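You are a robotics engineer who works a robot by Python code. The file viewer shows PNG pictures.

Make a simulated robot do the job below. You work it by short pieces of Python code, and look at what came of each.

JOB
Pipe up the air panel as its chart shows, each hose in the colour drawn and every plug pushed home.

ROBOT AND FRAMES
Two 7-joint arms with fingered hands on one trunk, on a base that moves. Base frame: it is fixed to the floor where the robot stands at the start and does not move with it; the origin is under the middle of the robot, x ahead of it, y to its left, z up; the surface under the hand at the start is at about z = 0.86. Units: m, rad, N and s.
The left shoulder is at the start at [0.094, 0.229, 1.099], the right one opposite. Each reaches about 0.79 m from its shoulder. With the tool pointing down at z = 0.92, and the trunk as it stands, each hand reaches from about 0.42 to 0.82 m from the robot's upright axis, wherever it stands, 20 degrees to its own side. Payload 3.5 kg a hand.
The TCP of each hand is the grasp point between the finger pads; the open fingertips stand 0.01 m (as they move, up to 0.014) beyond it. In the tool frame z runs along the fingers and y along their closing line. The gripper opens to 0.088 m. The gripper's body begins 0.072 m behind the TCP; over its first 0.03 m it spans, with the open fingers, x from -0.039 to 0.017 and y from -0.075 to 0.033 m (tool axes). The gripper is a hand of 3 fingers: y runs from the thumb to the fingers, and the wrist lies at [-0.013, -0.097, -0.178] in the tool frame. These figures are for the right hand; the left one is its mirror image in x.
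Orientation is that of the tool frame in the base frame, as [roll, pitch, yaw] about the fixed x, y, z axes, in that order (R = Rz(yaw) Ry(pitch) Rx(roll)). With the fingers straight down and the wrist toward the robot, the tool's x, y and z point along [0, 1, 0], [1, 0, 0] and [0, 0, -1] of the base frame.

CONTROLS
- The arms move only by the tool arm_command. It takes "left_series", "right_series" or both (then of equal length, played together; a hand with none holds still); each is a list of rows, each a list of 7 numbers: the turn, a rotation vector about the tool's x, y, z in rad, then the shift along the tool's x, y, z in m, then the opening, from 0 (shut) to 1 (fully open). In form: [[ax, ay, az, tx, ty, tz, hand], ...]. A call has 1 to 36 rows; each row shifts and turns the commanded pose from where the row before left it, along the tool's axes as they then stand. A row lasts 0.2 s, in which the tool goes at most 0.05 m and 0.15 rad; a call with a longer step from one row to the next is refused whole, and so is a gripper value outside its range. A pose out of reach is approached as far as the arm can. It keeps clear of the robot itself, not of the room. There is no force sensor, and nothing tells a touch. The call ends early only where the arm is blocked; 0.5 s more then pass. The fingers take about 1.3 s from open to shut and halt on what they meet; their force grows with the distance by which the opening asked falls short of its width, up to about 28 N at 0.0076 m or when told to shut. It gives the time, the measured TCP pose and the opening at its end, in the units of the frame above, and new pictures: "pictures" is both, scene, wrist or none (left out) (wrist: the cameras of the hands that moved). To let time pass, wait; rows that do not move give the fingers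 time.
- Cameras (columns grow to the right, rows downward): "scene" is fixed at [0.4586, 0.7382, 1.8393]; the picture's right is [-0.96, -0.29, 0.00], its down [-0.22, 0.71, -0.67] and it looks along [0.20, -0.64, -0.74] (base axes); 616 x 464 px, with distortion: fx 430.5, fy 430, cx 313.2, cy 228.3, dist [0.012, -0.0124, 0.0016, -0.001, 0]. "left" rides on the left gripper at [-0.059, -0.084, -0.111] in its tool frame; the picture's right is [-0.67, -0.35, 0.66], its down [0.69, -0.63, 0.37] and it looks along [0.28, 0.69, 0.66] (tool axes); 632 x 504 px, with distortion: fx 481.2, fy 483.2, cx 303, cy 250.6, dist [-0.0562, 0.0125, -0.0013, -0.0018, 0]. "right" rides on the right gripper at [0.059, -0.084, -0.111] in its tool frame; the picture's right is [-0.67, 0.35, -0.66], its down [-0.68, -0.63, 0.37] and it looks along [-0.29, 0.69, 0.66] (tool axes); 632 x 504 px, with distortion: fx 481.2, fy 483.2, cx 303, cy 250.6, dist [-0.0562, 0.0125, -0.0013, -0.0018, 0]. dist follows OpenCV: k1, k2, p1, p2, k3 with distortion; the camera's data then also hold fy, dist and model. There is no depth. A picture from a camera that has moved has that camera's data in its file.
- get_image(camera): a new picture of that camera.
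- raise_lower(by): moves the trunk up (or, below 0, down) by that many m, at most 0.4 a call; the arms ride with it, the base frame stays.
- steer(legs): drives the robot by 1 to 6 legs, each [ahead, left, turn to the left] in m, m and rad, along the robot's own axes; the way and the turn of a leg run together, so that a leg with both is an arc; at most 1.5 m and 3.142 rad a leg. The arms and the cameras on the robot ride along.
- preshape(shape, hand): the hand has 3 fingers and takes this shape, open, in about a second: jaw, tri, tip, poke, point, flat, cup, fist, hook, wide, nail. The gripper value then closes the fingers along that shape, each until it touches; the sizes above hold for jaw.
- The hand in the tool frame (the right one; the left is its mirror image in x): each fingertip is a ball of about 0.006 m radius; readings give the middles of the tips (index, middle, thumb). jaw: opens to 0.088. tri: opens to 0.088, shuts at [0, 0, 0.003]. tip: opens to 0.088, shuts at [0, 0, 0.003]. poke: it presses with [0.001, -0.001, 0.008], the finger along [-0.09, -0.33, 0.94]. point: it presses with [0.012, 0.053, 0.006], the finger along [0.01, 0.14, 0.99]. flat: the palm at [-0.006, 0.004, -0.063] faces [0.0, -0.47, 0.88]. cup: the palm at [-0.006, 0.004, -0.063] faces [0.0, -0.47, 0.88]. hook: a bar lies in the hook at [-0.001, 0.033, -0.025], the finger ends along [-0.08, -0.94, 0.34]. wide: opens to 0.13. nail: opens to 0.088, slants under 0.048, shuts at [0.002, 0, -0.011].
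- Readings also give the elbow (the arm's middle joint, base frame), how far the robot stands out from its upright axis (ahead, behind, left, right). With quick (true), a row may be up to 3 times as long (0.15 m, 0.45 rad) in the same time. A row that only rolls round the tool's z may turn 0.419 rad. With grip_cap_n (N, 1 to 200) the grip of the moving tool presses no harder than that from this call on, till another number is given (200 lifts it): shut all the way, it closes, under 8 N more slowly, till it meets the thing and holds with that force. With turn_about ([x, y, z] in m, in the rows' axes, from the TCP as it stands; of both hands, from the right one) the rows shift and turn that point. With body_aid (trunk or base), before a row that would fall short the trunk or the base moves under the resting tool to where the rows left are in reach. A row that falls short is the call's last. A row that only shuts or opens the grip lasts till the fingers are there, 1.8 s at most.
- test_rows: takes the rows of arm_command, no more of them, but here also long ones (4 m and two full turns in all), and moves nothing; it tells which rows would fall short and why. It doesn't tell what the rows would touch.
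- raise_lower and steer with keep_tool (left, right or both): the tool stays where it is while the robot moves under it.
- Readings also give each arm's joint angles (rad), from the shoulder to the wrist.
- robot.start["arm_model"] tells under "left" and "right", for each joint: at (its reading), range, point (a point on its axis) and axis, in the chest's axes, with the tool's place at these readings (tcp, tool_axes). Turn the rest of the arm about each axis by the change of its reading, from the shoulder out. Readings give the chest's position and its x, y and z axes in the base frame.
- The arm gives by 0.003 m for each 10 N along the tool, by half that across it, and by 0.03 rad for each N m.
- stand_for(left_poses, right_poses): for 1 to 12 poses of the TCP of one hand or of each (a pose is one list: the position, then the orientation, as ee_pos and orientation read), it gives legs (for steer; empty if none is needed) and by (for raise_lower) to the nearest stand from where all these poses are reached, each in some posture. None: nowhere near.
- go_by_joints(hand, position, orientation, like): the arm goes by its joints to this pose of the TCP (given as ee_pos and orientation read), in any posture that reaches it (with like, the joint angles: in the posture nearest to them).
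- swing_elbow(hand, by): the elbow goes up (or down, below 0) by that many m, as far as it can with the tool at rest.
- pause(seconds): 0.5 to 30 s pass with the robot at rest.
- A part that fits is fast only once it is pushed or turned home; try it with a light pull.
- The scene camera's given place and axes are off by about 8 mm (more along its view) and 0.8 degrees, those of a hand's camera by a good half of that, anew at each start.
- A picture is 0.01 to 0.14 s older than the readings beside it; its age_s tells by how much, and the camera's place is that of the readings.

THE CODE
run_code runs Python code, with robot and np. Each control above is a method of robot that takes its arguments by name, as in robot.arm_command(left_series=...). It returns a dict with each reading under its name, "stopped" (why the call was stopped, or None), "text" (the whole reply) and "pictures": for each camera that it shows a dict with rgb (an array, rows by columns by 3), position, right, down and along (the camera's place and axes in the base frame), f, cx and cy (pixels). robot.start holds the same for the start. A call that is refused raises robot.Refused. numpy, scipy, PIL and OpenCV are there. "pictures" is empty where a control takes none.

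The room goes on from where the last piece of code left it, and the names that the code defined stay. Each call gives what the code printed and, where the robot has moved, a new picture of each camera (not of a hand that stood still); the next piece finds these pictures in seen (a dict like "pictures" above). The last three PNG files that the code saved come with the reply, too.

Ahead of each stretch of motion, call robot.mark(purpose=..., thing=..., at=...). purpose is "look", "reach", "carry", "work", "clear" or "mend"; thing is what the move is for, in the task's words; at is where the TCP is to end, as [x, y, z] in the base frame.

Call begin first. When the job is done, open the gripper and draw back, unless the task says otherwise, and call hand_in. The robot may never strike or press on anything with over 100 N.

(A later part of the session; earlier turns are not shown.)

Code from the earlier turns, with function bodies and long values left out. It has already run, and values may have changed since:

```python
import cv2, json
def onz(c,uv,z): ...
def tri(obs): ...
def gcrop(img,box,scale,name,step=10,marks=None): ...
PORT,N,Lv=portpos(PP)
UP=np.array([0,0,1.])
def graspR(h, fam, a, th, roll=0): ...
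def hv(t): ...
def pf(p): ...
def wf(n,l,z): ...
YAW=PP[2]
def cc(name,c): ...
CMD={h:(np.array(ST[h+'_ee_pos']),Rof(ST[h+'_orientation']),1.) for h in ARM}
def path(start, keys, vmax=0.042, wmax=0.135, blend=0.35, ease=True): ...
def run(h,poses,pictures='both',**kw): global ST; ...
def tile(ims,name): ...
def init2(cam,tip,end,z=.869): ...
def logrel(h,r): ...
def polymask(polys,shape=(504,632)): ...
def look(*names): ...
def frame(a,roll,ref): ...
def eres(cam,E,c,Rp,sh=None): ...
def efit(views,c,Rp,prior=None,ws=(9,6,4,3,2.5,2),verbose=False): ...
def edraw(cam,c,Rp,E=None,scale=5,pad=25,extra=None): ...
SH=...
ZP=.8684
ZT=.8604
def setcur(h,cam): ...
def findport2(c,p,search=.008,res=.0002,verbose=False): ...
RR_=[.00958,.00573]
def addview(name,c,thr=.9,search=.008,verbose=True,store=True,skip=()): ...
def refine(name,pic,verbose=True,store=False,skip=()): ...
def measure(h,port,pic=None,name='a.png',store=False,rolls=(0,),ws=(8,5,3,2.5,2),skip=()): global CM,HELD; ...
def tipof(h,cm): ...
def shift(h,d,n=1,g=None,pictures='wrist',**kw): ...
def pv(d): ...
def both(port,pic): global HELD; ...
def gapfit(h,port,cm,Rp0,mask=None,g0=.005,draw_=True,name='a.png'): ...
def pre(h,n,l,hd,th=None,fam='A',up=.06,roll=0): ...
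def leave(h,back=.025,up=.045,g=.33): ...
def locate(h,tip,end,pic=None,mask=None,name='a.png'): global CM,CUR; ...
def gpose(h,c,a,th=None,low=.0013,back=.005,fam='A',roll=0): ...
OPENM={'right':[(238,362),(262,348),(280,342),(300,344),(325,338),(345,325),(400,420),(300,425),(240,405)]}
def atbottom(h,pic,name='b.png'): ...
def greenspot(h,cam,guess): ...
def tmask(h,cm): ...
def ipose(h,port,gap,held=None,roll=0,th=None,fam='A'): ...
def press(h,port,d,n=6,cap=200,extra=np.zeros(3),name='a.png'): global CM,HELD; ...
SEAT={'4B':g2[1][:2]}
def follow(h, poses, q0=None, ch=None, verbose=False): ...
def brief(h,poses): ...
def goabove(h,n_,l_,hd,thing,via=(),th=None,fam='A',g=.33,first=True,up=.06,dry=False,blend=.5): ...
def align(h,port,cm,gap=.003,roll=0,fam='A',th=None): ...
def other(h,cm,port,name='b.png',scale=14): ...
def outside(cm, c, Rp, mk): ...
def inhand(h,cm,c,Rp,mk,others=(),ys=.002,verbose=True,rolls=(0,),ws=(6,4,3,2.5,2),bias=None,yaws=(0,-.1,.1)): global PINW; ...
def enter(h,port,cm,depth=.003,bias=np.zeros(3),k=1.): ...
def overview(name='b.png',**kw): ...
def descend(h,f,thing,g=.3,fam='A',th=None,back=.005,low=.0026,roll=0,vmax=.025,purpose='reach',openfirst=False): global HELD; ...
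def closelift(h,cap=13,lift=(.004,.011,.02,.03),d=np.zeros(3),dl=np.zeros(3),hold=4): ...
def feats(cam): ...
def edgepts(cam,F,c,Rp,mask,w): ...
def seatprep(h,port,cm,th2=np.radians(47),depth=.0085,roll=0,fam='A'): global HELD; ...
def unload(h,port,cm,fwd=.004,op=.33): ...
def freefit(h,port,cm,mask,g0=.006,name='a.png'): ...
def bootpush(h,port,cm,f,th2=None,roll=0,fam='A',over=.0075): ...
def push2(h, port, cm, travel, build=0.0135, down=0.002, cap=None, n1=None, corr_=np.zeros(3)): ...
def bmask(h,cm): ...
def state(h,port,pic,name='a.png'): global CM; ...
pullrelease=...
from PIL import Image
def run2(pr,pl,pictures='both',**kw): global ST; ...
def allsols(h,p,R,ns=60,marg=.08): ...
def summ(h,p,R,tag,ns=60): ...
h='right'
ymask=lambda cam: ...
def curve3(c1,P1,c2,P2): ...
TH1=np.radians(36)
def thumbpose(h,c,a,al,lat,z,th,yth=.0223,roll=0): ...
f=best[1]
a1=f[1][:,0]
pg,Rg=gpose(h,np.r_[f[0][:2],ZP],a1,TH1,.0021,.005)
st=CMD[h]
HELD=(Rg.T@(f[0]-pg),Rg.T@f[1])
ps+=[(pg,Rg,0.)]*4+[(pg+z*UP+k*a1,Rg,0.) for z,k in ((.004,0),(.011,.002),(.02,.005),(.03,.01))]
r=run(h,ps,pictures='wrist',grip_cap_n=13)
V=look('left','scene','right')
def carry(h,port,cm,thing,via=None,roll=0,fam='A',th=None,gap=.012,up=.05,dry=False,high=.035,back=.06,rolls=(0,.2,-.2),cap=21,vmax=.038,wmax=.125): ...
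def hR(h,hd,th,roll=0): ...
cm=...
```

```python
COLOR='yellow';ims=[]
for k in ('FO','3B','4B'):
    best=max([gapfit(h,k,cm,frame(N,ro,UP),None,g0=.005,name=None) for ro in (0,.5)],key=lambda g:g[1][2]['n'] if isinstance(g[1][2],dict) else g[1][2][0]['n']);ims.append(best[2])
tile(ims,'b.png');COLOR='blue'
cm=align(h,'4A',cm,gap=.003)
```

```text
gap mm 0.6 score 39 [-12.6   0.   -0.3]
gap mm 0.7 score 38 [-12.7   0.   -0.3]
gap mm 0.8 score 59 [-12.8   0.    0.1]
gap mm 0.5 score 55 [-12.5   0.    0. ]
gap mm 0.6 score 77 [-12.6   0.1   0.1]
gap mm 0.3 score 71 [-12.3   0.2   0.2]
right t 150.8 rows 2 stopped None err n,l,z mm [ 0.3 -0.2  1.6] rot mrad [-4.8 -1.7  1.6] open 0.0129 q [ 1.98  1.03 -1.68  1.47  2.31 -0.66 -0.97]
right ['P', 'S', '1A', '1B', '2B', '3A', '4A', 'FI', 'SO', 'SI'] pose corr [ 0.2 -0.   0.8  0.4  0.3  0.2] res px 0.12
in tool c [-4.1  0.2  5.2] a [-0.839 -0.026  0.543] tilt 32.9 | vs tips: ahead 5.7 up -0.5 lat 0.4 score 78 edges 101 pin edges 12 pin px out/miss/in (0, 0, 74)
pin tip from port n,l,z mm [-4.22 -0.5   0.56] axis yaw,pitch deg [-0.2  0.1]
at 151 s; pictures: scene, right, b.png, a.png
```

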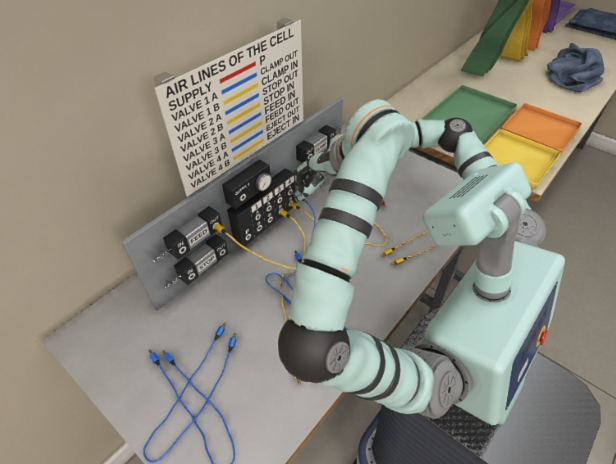

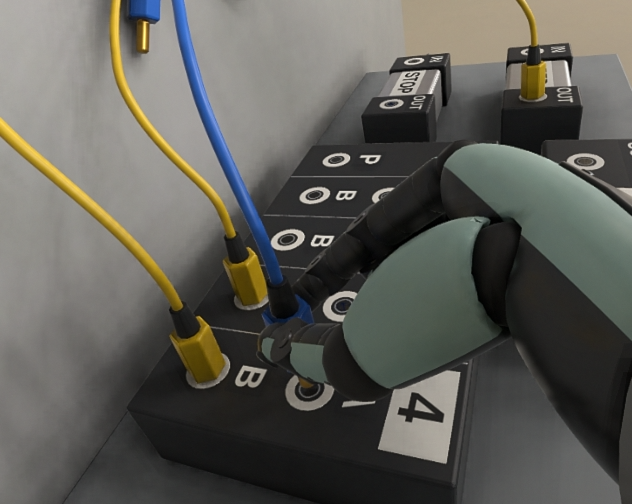

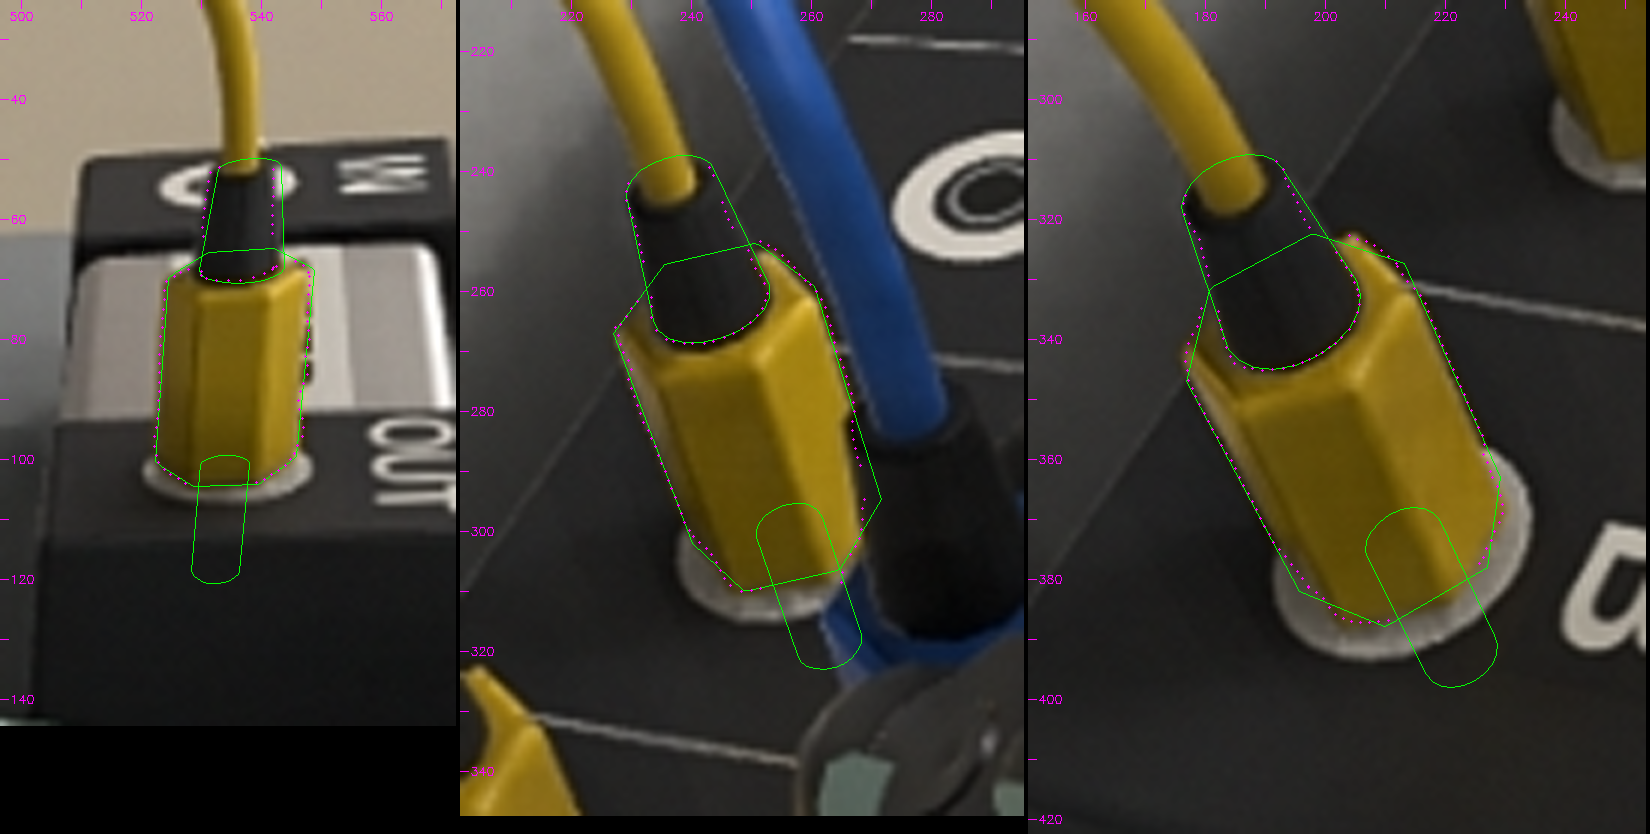

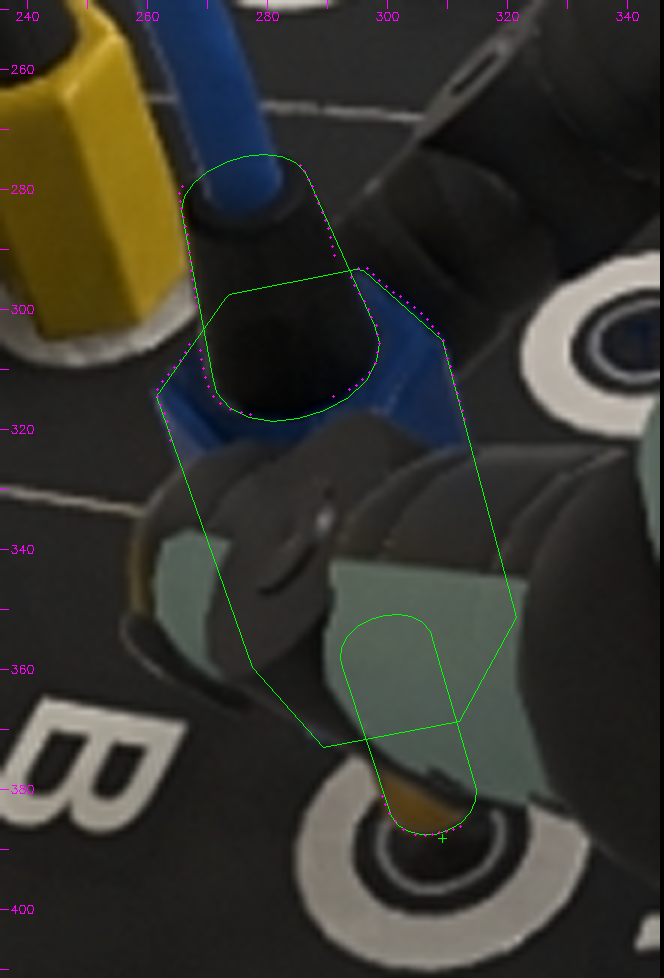

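```python
cm=enter(h,'4A',cm,depth=.004)
```

```text
right t 151.8 rows 3 stopped None err n,l,z mm [-0.7 -0.2 -0.4] rot mrad [ 0.5 -1.9  1.5] open 0.013 q [ 1.96  1.01 -1.66  1.43  2.33 -0.68 -0.99]
[ 0.5  9.5  2.2  0.4 -9.9  1.2]
right ['P', 'S', '1A', '1B', '2B', '3A', '4A', 'FI', 'SO', 'SI'] pose corr [-0.1  0.  -0.2 -1.   0.2 -0.9] res px 0.16
in tool c [-4.2  1.8  6.5] a [-0.836 -0.007  0.548] tilt 33.2 | vs tips: ahead 6.4 up -1.5 lat 2.0 score 56 edges 95 pin edges 4 pin px out/miss/in (0, 0, 19)
pin tip from port n,l,z mm [ 4.06  1.7  -0.78] axis yaw,pitch deg [ 0.9 -0.2]
lag [ 0.6  0.4 -0.4]
at 152 s; pictures: scene, right, a.png
```

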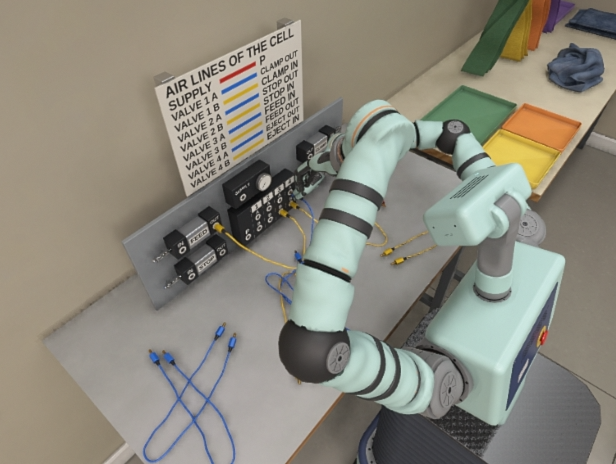

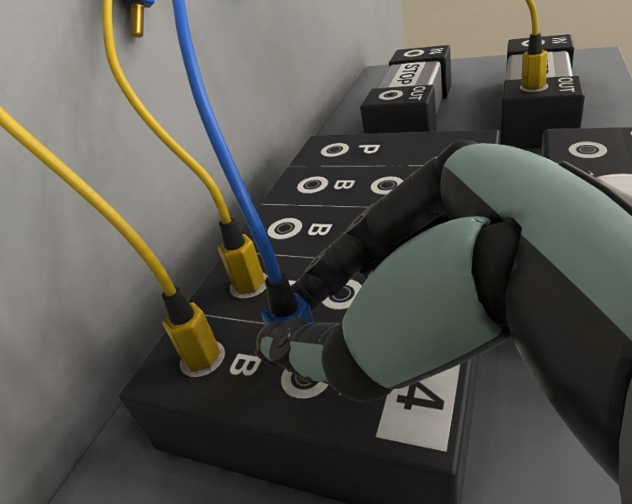

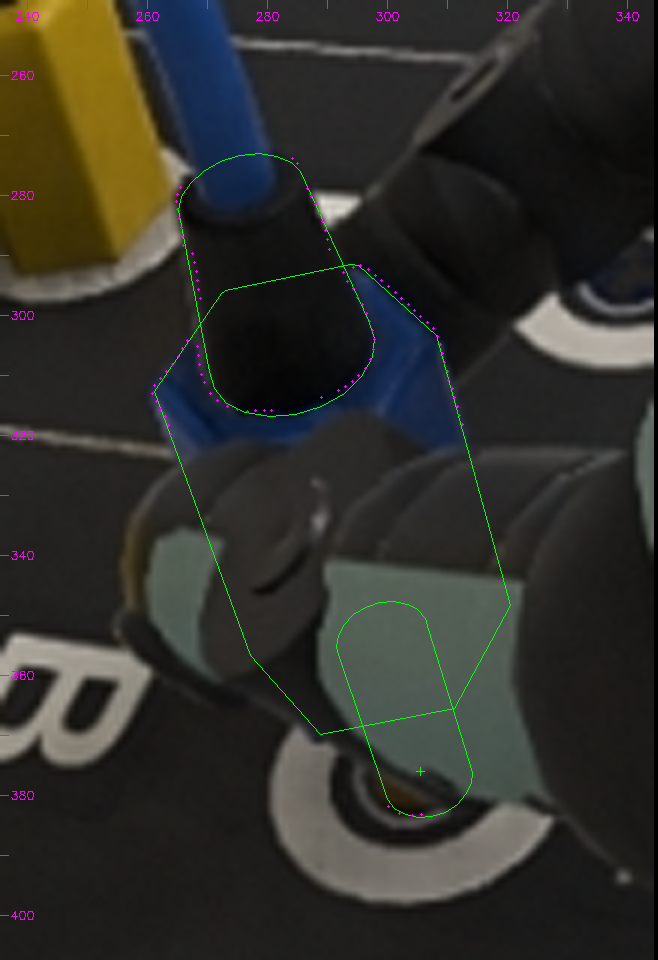

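```python
def seta(Rt,a2):
    a2=np.array(a2,float);a2/=np.linalg.norm(a2);v=np.cross(Rt[:,0],a2);n_=np.linalg.norm(v)
    return cv2.Rodrigues(v/n_*np.arcsin(n_))[0]@Rt if n_>1e-9 else Rt
HELD=(np.array([-.0040,.0002,.0052]),seta(HELD[1],[-.839,-.02,.543]))
cm=seatprep(h,'4A',cm,th2=np.radians(46),depth=.008)
```

```text
right t 153.4 rows 6 stopped None err n,l,z mm [-1.9  0.3 -0.8] rot mrad [ 5.9 -3.2 -1.7] open 0.0132 q [ 2.08  1.03 -1.9   1.6   1.91 -0.27 -0.83]
[ 0.5  9.5  2.2  0.4 -9.9  1.2]
right ['P', '1A', '1B', '2A', '2B', '4A', 'FI', 'SO', 'SI'] pose corr [0.9 0.7 0.6 0.3 1.  0.2] res px 0.14
in tool c [-2.8  0.3  6. ] a [-0.709 -0.02   0.705] tilt 44.8 | vs tips: ahead 5.3 up -0.8 lat 0.5 score 21 edges 87 pin edges 0 pin px out/miss/in (0, 37, 0)
pin tip from port n,l,z mm [ 7.8  -0.55  0.11] axis yaw,pitch deg [-1.3  1.3]
lag [-0.2 -0.1  0.1]
at 153 s; pictures: scene, right, a.png
```

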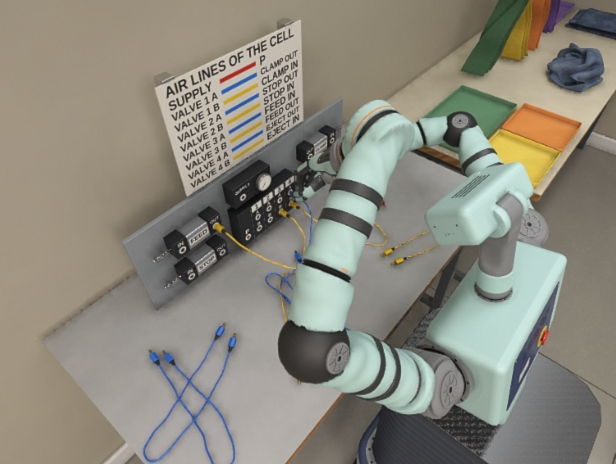

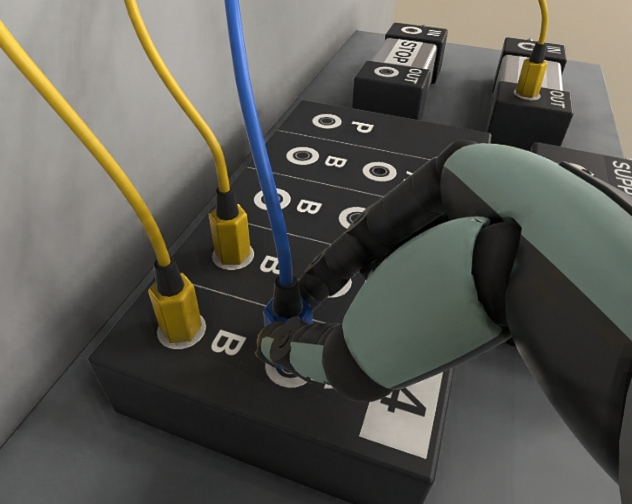

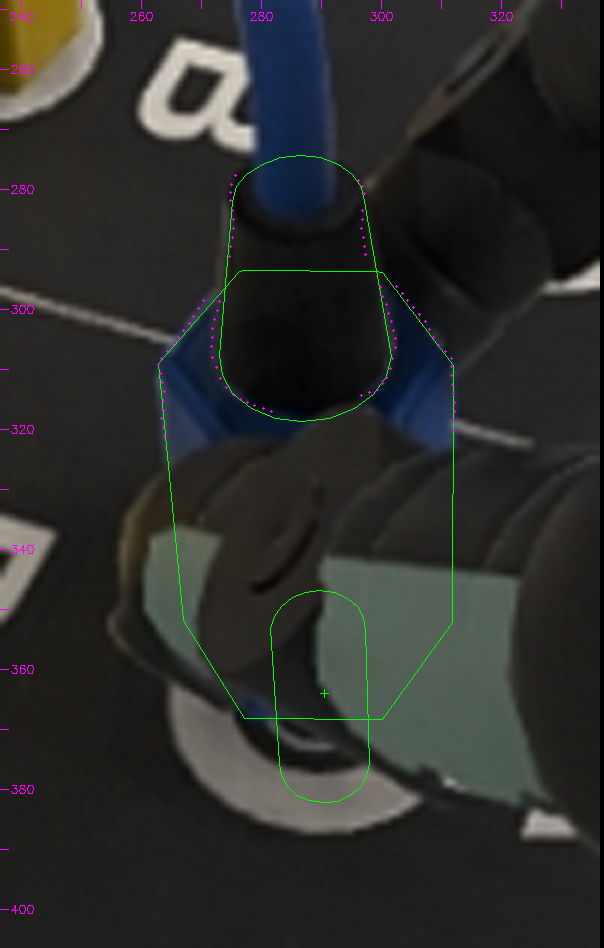

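```python
cm,g=press(h,'4A',.0155,n=5,extra=-.0018*UP)
```

```text
right t 154.7 rows 5 stopped None err n,l,z mm [-7.5  0.1  1.2] rot mrad [ 2.9 -0.2 -1.7] open 0.0138 q [ 2.02  1.01 -1.81  1.52  1.98 -0.34 -0.92]
[  0.7  10.    1.6   3.6 -10.1   0.5]
right ['P', 'S', '1A', '1B', '2A', '2B', 'FI', 'SO', 'SI'] pose corr [ 0.5  0.4  0.1  1.5 -1.  -1.2] res px 0.14
lag [ 6.8 -0.1 -2.2] tips from face [-14.2  -0.2  -0.1]
gap mm 1.5 score 47 [-13.5  -0.2  -0.5]
at 155 s; pictures: scene, right, left, a.png
```

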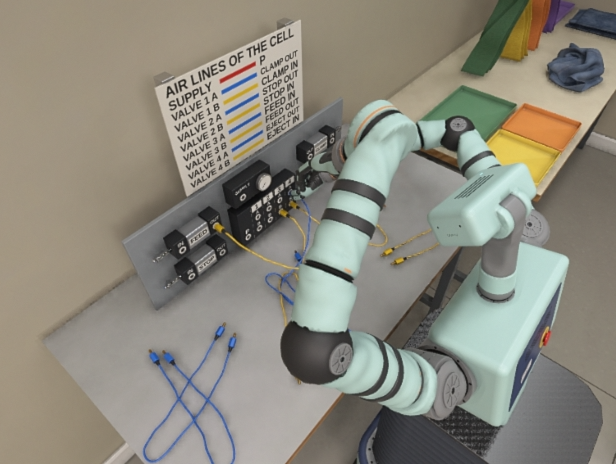

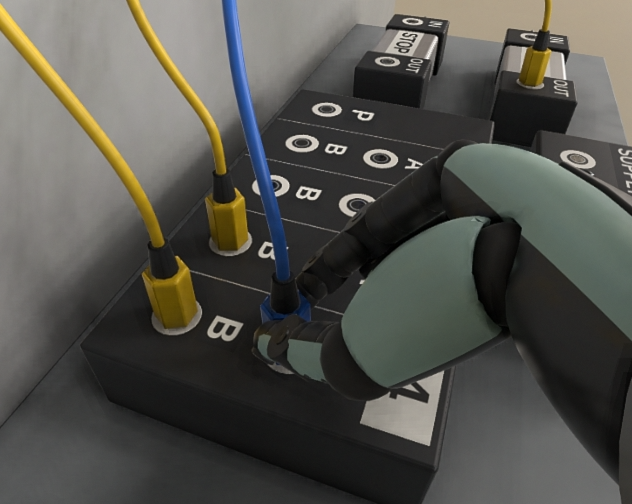

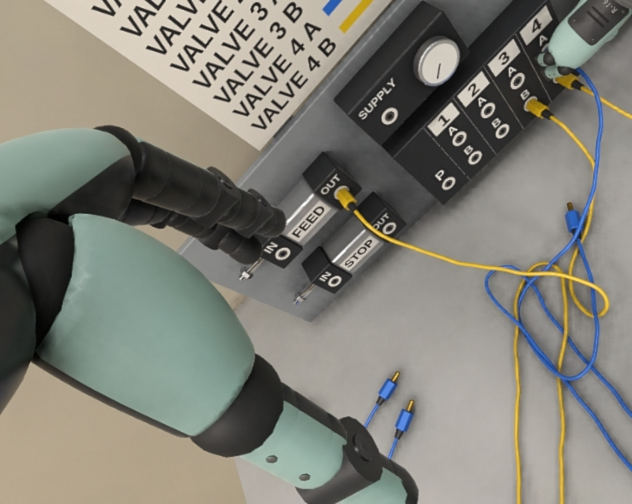

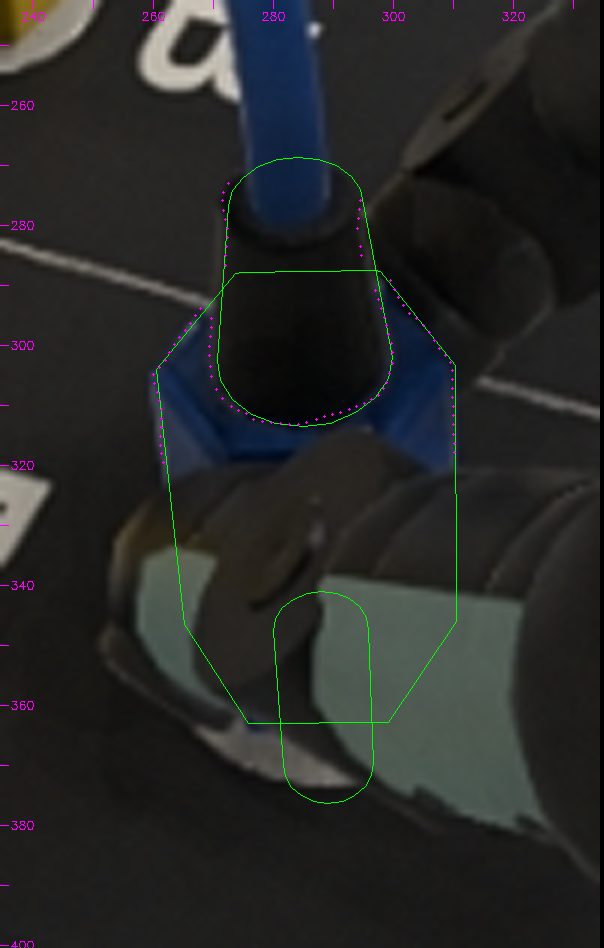

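```python
cm,g=press(h,'4A',.003,n=2,extra=-.0003*UP)
```

```text
right t 155.3 rows 2 stopped None err n,l,z mm [-9.   0.7  2.7] rot mrad [ 3.1  0.8 -2.4] open 0.0144 q [ 2.    1.01 -1.79  1.51  2.   -0.35 -0.93]
[ 0.7 10.   1.6  4.3 -9.7  1. ]
right ['P', 'S', '1A', '1B', '2A', '2B', 'FI', 'SO', 'SI'] pose corr [-0.3  0.6  0.4 -1.  -0.9  0.3] res px 0.14
lag [ 8.5  0.  -2.8] tips from face [-12.9  -0.3   0.2]
gap mm 1.3 score 48 [-13.3  -0.2  -0.3]
at 155 s; pictures: scene, a.png
```

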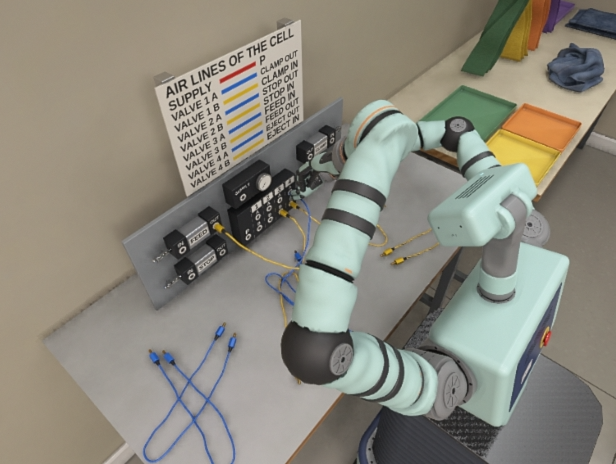

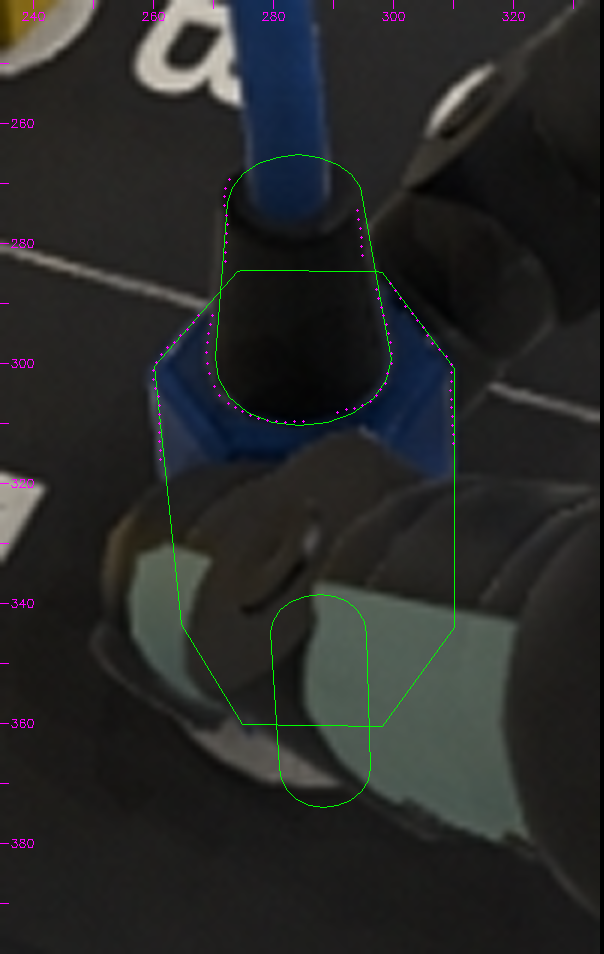

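```python
cm,g=pullrelease(h,'4A',cm,g)
```

```text
right t 156.4 rows 3 stopped None err n,l,z mm [ 0.6 -0.8  0.9] rot mrad [-0.  -4.2  2.5] open 0.0132 q [ 2.04  1.03 -1.84  1.56  1.93 -0.3  -0.87]
[ 1.1 10.1  2.2  1.4 -9.4  1.4]
pull lag [-1.6  0.4 -0.7]
gap mm 1.3 score 39 [-13.3  -0.2  -0.5]
free fit off the axis [-14.4  -1.2  -0.4] true c in tool [-2.1597  0.4844  4.6708]
right t 158.4 rows 1 stopped None err n,l,z mm [ 0.8 -0.2  0.4] rot mrad [ 3.  -1.1  0.4] open 0.0307 q [ 2.05  1.02 -1.85  1.57  1.92 -0.3  -0.85]
[  0.2  19.9   2.8   0.2 -21.1   1.6]
gap mm 1.0 score 54 [-13.   -0.2  -0.4]
at 158 s; pictures: scene, right, left, a.png
```

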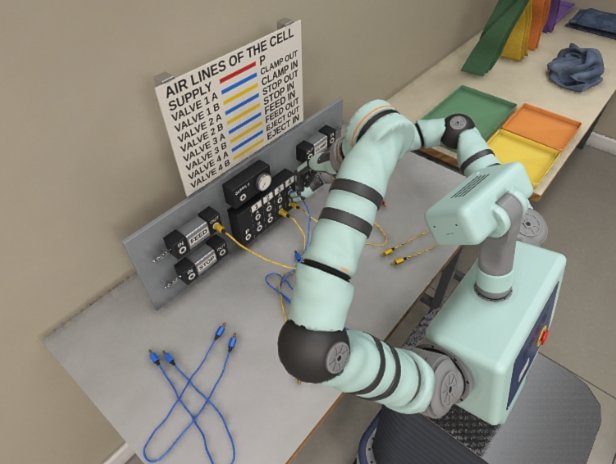

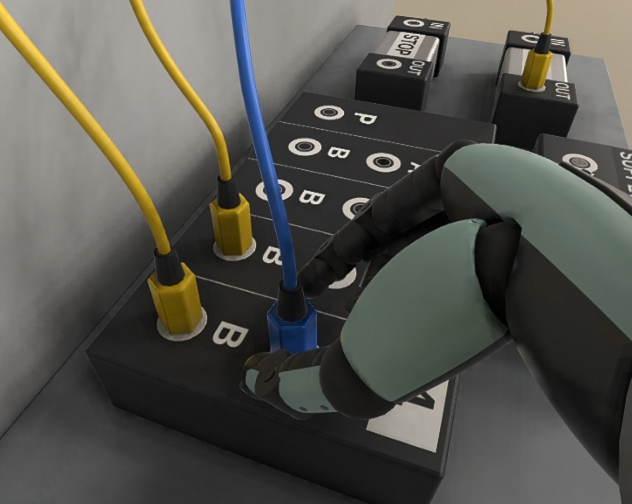

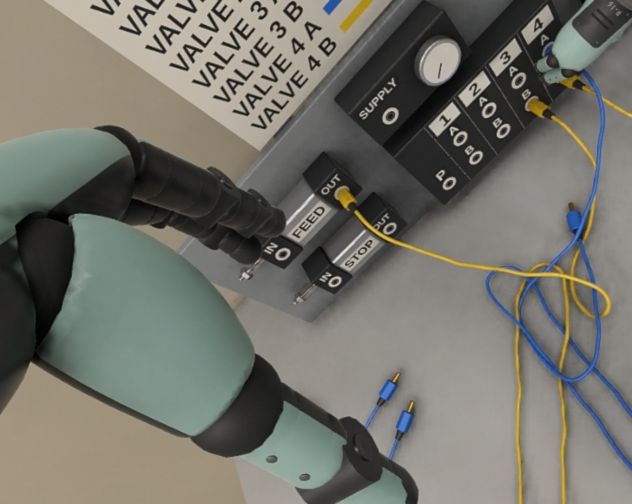

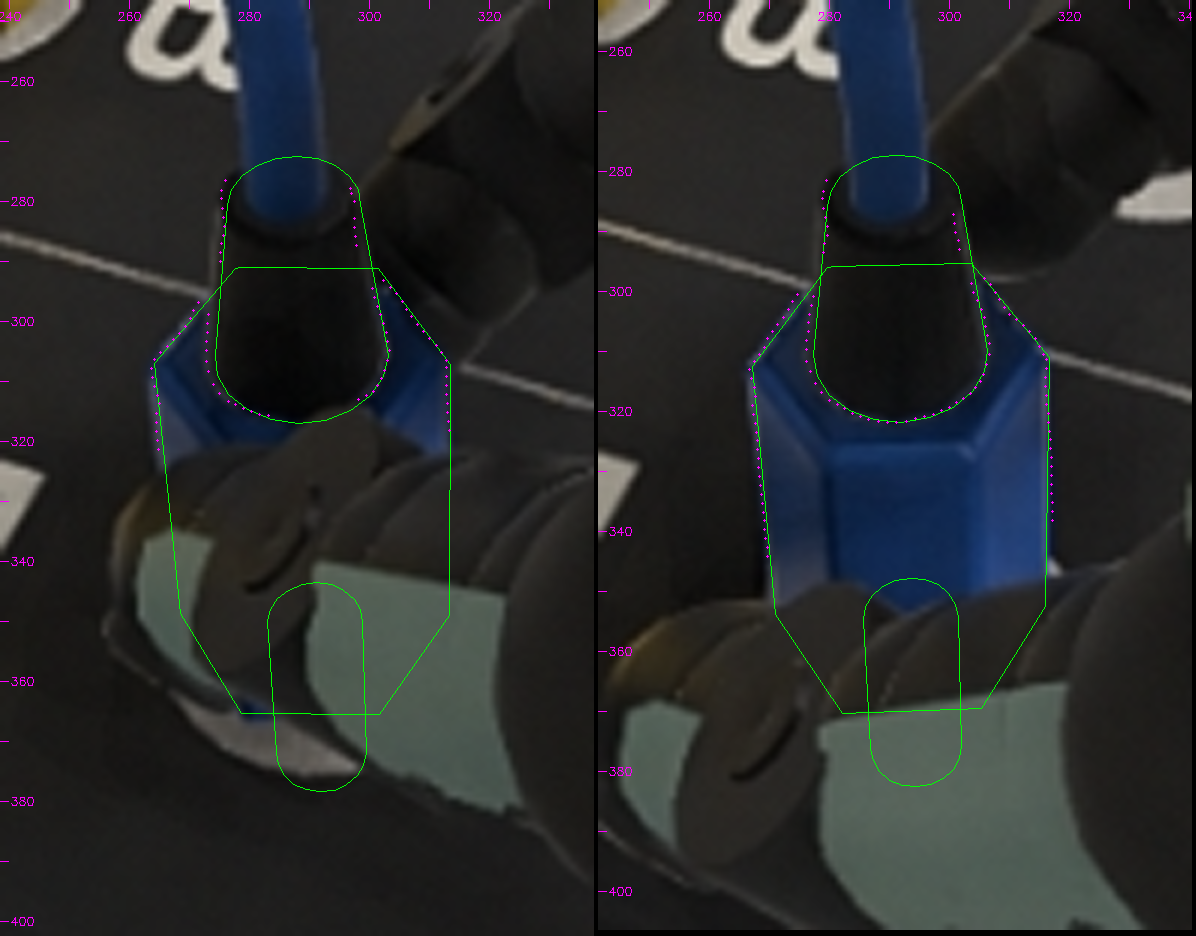

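```python
V=look('left','scene');cl=refine('left',V['left'])
gcrop(V['left']['rgb'],(470,60,632,420),4,'a.png',step=10)
gcrop(V['scene']['rgb'],(250,190,340,310),8,'b.png')
```

```text
left ['P', 'S', '1A', '1B', '2A', '2B', '3A', 'FI', 'SO', 'SI'] pose corr [ 0.3  0.1 -0.3 -0.5  0.6  0.3] res px 0.08
at 158 s; pictures: a.png, b.png
```

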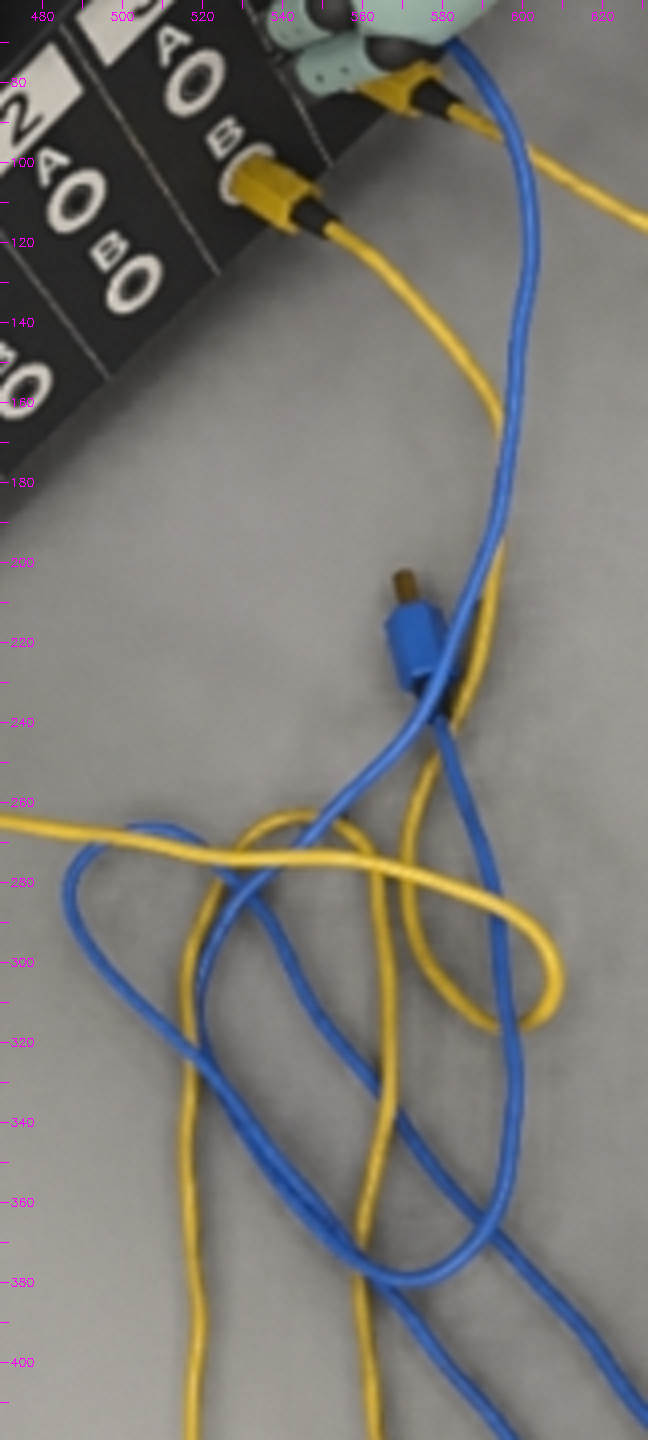

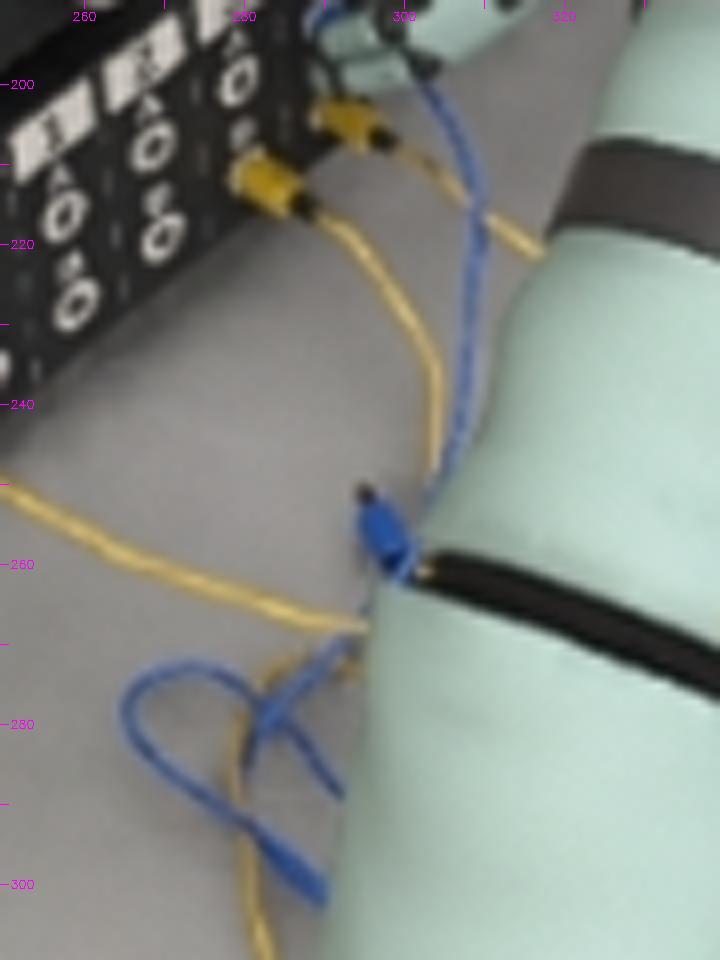

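```python
cs=cc('scene',V['scene'])
X,e=tri([(cl,(570.5,203)),(cs,(294.8,250.8))]);print('tip',pf(X),e)
X,e=tri([(cl,(573.5,220.5)),(cs,(297.3,256.5))]);print('body',pf(X),e)
PLb=[(595,85),(602,110),(600,140),(597,170),(592,195),(585,215),(577,235),(565,250),(550,265),(535,280),(522,297)]
PSb=[(302,200),(307,208),(309.5,217),(308.5,230),(307,243),(304,252),(300,260),(293,270),(287,275),(283,279.5),(280.5,285)]
Yb=curve3(cl,PLb,cs,PSb)
print('yellow 3B');Yy=curve3(cl,[(565,127),(580,143),(592,160)],cs,[(288,216),(294,221),(300,229),(304,237),(304,249)])
for u in [(594,200),(588,228),(580,250),(572,270),(573,295),(590,315)]: print(u,pf(onz(cl,u,ZT+.003)))
q=init2(cl,(570.5,203),(579,240),ZP);print(pf(np.r_[q[:2],ZP]),np.degrees(q[2]-YAW))
```

```text
tip [-0.1027  0.008   0.863 ] [array([0.2, 0.1]), array([-0.1, -0.1])]
body [-0.1243  0.0216  0.8667] [array([0.4, 0.3]), array([-0.1, -0.1])]
[595  85] [-0.0665 -0.0868  0.951 ] 0.1
[602 110] [-0.0911 -0.0707  0.9445] 0.1
[600 140] [-0.111  -0.047   0.9363] 0.1
[597 170] [-0.1262 -0.0248  0.9213] 0.0
[592 195] [-0.1415 -0.0028  0.9167] 0.0
[585 215] [-0.1475  0.0153  0.9051] 0.0
[577 235] [-0.1446  0.0324  0.876 ] 0.0
[565 250] [-0.1496  0.0531  0.8775] 0.0
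[550 265] [-0.1817  0.0787  0.9411] 0.0
[535 280] [-0.2068  0.0993  0.9908] 0.0
[522 297] [-0.1559  0.1229  0.8703] 0.0
yellow 3B
[565 127] [-0.0539 -0.0451  0.9147] 0.0
[580 143] [-0.0754 -0.043   0.9022] 0.0
[592 160] [-0.0937 -0.0388  0.888 ] 0.0
(594, 200) [-0.1197 -0.0105  0.8634]
(588, 228) [-0.1408  0.0174  0.8634]
(580, 250) [-0.1546  0.0411  0.8634]
(572, 270) [-0.1664  0.0628  0.8634]
(573, 295) [-0.1891  0.0815  0.8634]
(590, 315) [-0.2174  0.084   0.8634]
[-0.1275  0.0223  0.8684] -31.250212239919325
at 158 s; pictures: none, as the robot has not moved
```

```python
p,R,_=CMD[h];k1=(p-.02*N+.035*UP,R,.33)
pp,Rp_=pre(h,-.125-.025*.857,.022+.025*.515,-31,up=.07)
ps=path(CMD[h],[k1,(wf(-.10,-.03,1.0),hR(h,-15,45),.33),(pp,Rp_,.33)],blend=.5,vmax=.035);print(len(ps),brief(h,ps))
robot.mark(purpose='reach',thing='second plug of the blue hose',at=list(wf(-.129,.024,ZP)))
r=run(h,ps[:2],pictures='wrist');logrel(h,r);cm0=refine(h,r['pictures'][h],verbose=False);g=gapfit(h,'4A',cm0,SEAT['4A'][1],polymask([OPENM[h]]),g0=.004,name='b.png')
r=run(h,ps[2:],pictures='wrist');logrel(h,r);cm=refine(h,r['pictures'][h])
```

```text
8 every row is in reach
right t 159.7 rows 2 stopped None err n,l,z mm [-3.  -0.7  0.9] rot mrad [-3.  -3.7 -1.5] open 0.0308 q [ 2.32  1.02 -2.12  1.7   1.75 -0.18 -0.53]
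gap mm 1.5 score 72 [-13.5  -0.1  -0.1]
right t 161.6 rows 6 stopped None err n,l,z mm [-3.2 -0.2  1.4] rot mrad [ 2.  -1.6 -4.6] open 0.0308 q [ 2.25  0.59 -1.84  1.94  1.16 -1.29  1.27]
right ['P', '1B', '2A', '2B', 'FI', 'SO', 'SI'] pose corr [ 0.8  0.2  0.1  0.1  0.2 -0.4] res px 0.11
at 162 s; pictures: scene, right, b.png
```

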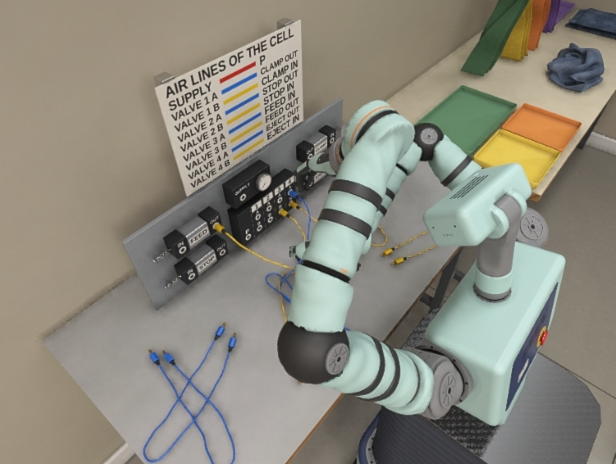

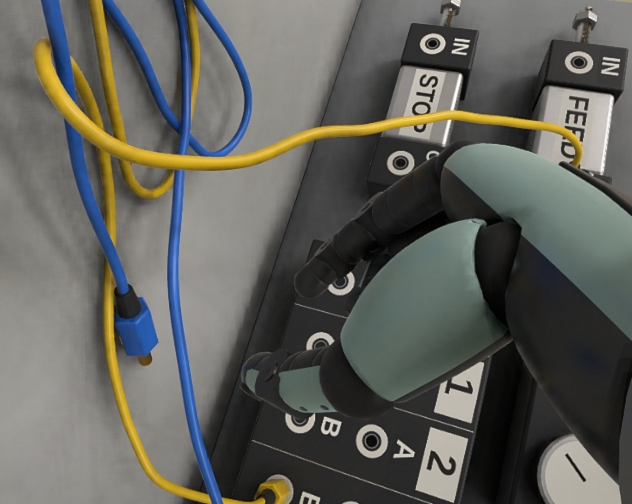

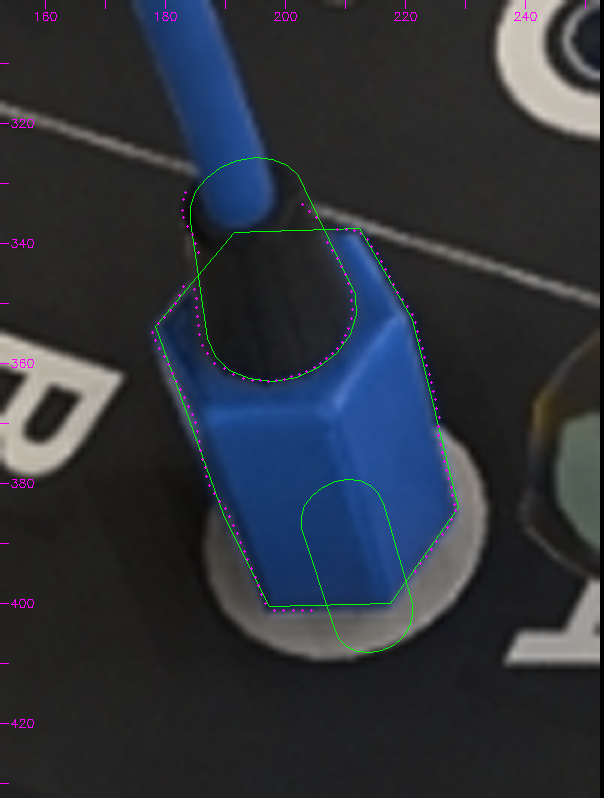

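```python
def pivfit(port,cams_,g0=.003,piv=.012,draw=True,masks=None,rolls=(0,.26,.52,.79)):
    # plug pivots about a point piv deep in the port; several views
    best=None;P0=PORT[port]
    def pr(c,a):
        t=c+a*((P0-c)@N+piv)-P0;return np.r_[t@Lv/.00015,t[2]/.00015,a@Lv/.03,a[2]/.03]
    vs=[(c_,(masks[i] if masks else None),1) for i,c_ in enumerate(cams_)]
    for ro in rolls:
        f=efit(vs,P0-N*(SH[1]/2+g0/2),frame(N,ro,UP),prior=pr,ws=(5,3,2,2))
        s=sum(np.sum(np.exp(-(eres(c_,E,f[0],f[1])/.5)**2)*E['w']) if E['n'] else 0 for c_,E in zip(cams_,f[2]))
        if best is None or s>best[0]: best=(s,f)
    f=best[1];a=f[1][:,0];gap=-((f[0]-P0)@N)-SH[1]/2
    print(port,'gap mm %.1f'%(gap*1e3),'score',round(best[0]),'centre',pv(f[0]-P0),'yaw,pitch',np.round(np.degrees([a@Lv,a[2]]),1))
    return gap,f,[edraw(c_,f[0],f[1],E,6,14) for c_,E in zip(cams_,f[2])]
ims=[];cl=refine('left',look('left')['left'],verbose=False)
for k,col in (('4A','blue'),('4B','yellow'),('3B','yellow')):
    COLOR=col;g=pivfit(k,[cm0]);ims+=g[2];gapfit(h,k,cm0,g[1][1],None,name=None);pivfit(k,[cm0,cl])
COLOR='blue';tile(ims,'a.png');Image.fromarray(cm0['rgb']).save('b.png');print(RR_)
```

```text
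4A gap mm 0.6 score 75 centre [-12.6   0.2  -0.4] yaw,pitch [-0.5  1.2]
gap mm 1.5 score 71 [-13.5  -0.1  -0.1]
4A gap mm 1.2 score 93 centre [-13.2   0.   -0.3] yaw,pitch [-0.1  0.9]
4B gap mm 0.1 score 80 centre [-12.1   0.2  -0. ] yaw,pitch [-0.6  0.1]
gap mm 0.3 score 81 [-12.3   0.1   0.1]
4B gap mm 0.5 score 97 centre [-12.5   0.1   0.2] yaw,pitch [-0.3 -0.3]
3B gap mm 0.6 score 52 centre [-12.6   0.    0.2] yaw,pitch [-0.  -0.4]
gap mm 0.8 score 56 [-12.8   0.1   0.1]
3B gap mm 1.1 score 73 centre [-13.1  -0.1   0.3] yaw,pitch [ 0.4 -0.6]
[0.00958, 0.00573]
at 162 s; pictures: a.png, b.png
```

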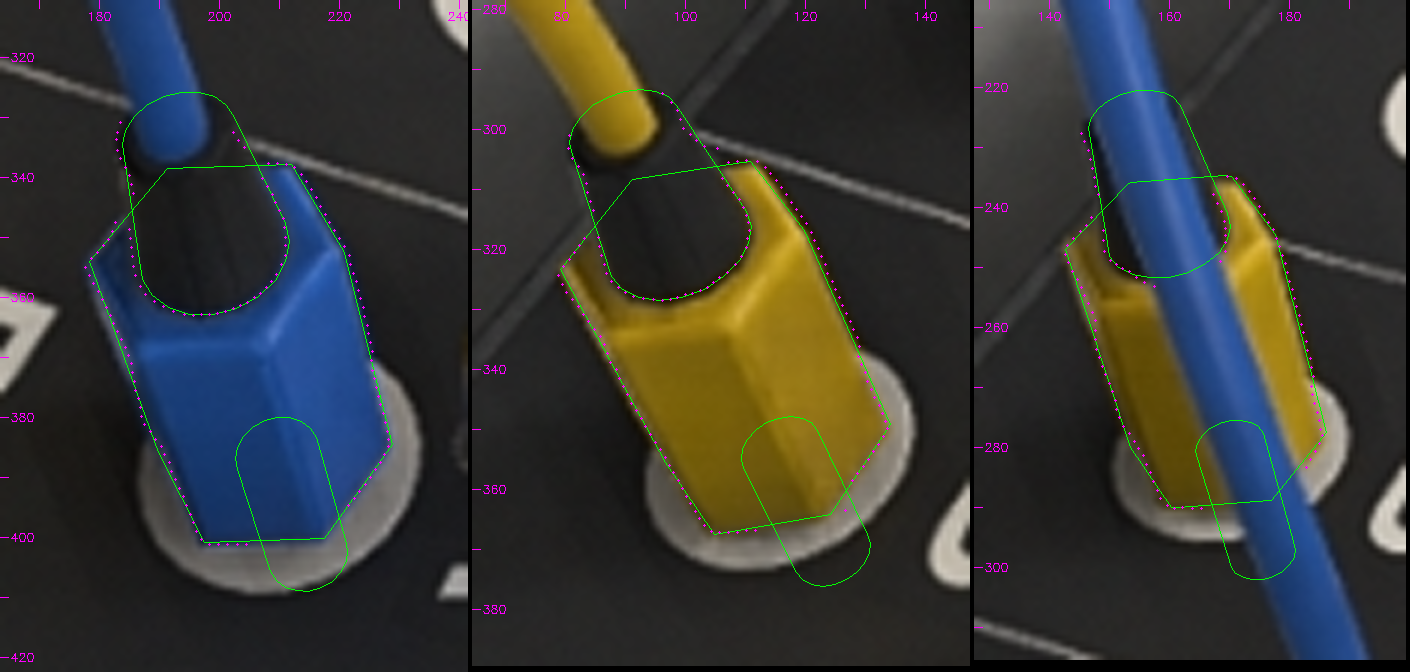

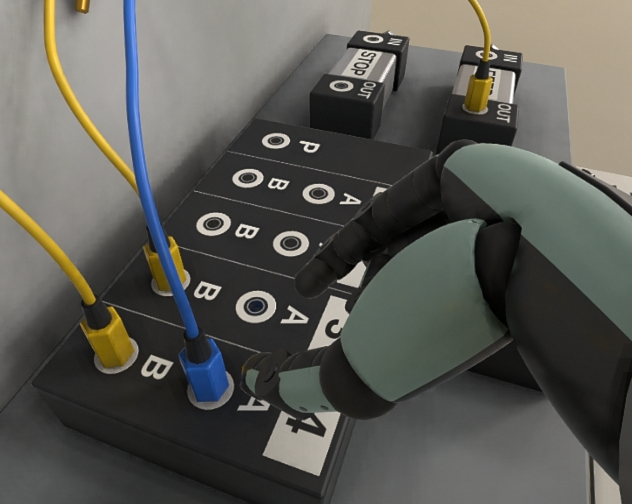

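```python
cl0=refine('left',V['left'],verbose=False)
q=init2(cm,(145,359),(123,288),ZP);c0=np.r_[q[:2],ZP]
best=None
for ro in (0,.26,.52,.79):
    a0=hv(q[2])-.1*UP;a0/=np.linalg.norm(a0)
    f=efit([(cm,ymask(cm),1),(cl0,None,.5)],c0,frame(a0,ro,UP),prior=lambda c,a:[(c[2]-ZP)/.002]);E=f[2][0];sc=np.sum(np.exp(-(eres(cm,E,f[0],f[1])/.5)**2)*E['w'])
    if best is None or sc>best[0]: best=(sc,f)
f=best[1];a=f[1][:,0];print(best[0],pf(f[0]),np.degrees(np.arctan2(a@Lv,a@N)),np.degrees(np.arcsin(a[2])))
tile([edraw(cm,f[0],f[1],f[2][0],6,25),edraw(cl0,f[0],f[1],f[2][1],8,15)],'a.png')
ah=np.r_[a[:2],0];ah/=np.linalg.norm(ah);s=np.cross(UP,ah)
rel=lambda X:np.round(np.array([(X-f[0])@ah,(X-f[0])@s,X[2]-ZT])*1e3)
Yb=curve3(cl0,[(597,170),(592,195),(585,215),(577,235),(565,250),(550,265),(535,280),(522,297)],cm,[(216,500),(200,455),(188,400),(177,320),(174,260),(178,190),(185,120),(186,60),(180,0)])
print([rel(X) for X in Yb])
Yy=curve3(cl0,[(480,266),(520,273),(550,274),(580,281),(600,290),(608,303)],cm,[(450,117),(380,128),(320,135),(250,158),(190,163),(130,153),(85,127),(52,88),(42,55)])
print([rel(X) for X in Yy])
print([rel(onz(cm,u,ZT+.003)) for u in [(110,200),(108,280),(110,340),(120,400),(140,450)]])
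```

```text
85.50246355870726 [-0.1275  0.0221  0.8687] -29.155757086831226 -5.304698091209217
[597 170] [-0.1267 -0.0246  0.9221] 0.3
[592 195] [-0.1389 -0.0037  0.9119] 0.4
[585 215] [-0.147   0.0151  0.9043] 0.8
[577 235] [-0.1548  0.035   0.897 ] 0.3
[565 250] [-0.155   0.0541  0.8888] 0.4
[550 265] [-0.1528  0.0761  0.8801] 0.2
[535 280] [-0.1511  0.0991  0.8721] 0.4
[522 297] [-0.1532  0.1231  0.8644] 0.5
[array([ 23., -40.,  62.]), array([  3., -28.,  51.]), array([-14., -16.,  44.]), array([-30.,  -2.,  37.]), array([-40.,  15.,  28.]), array([-48.,  35.,  20.]), array([-58.,  56.,  12.]), array([-72.,  76.,   4.])]
[480 266] [-0.1486  0.1282  0.973 ] 0.2
[520 273] [-0.1819  0.1047  0.9706] 0.3
[550 274] [-0.1631  0.0832  0.885 ] 0.2
[580 281] [-0.1993  0.0682  0.906 ] 0.5
[600 290] [-0.2177  0.0612  0.9021] 0.2
[608 303] [-0.2293  0.0645  0.8929] 0.6
[array([-70.,  82., 113.]), array([-88.,  46., 110.]), array([-61.,  36.,  25.]), array([-85.,   5.,  46.]), array([-98., -10.,  42.]), array([-110.,  -13.,   33.])]
[array([-53.,  16.,   3.]), array([-25.,   1.,   3.]), array([ -0., -10.,   3.]), array([ 32., -19.,   3.]), array([ 75., -23.,   3.])]
at 162 s; pictures: a.png
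```

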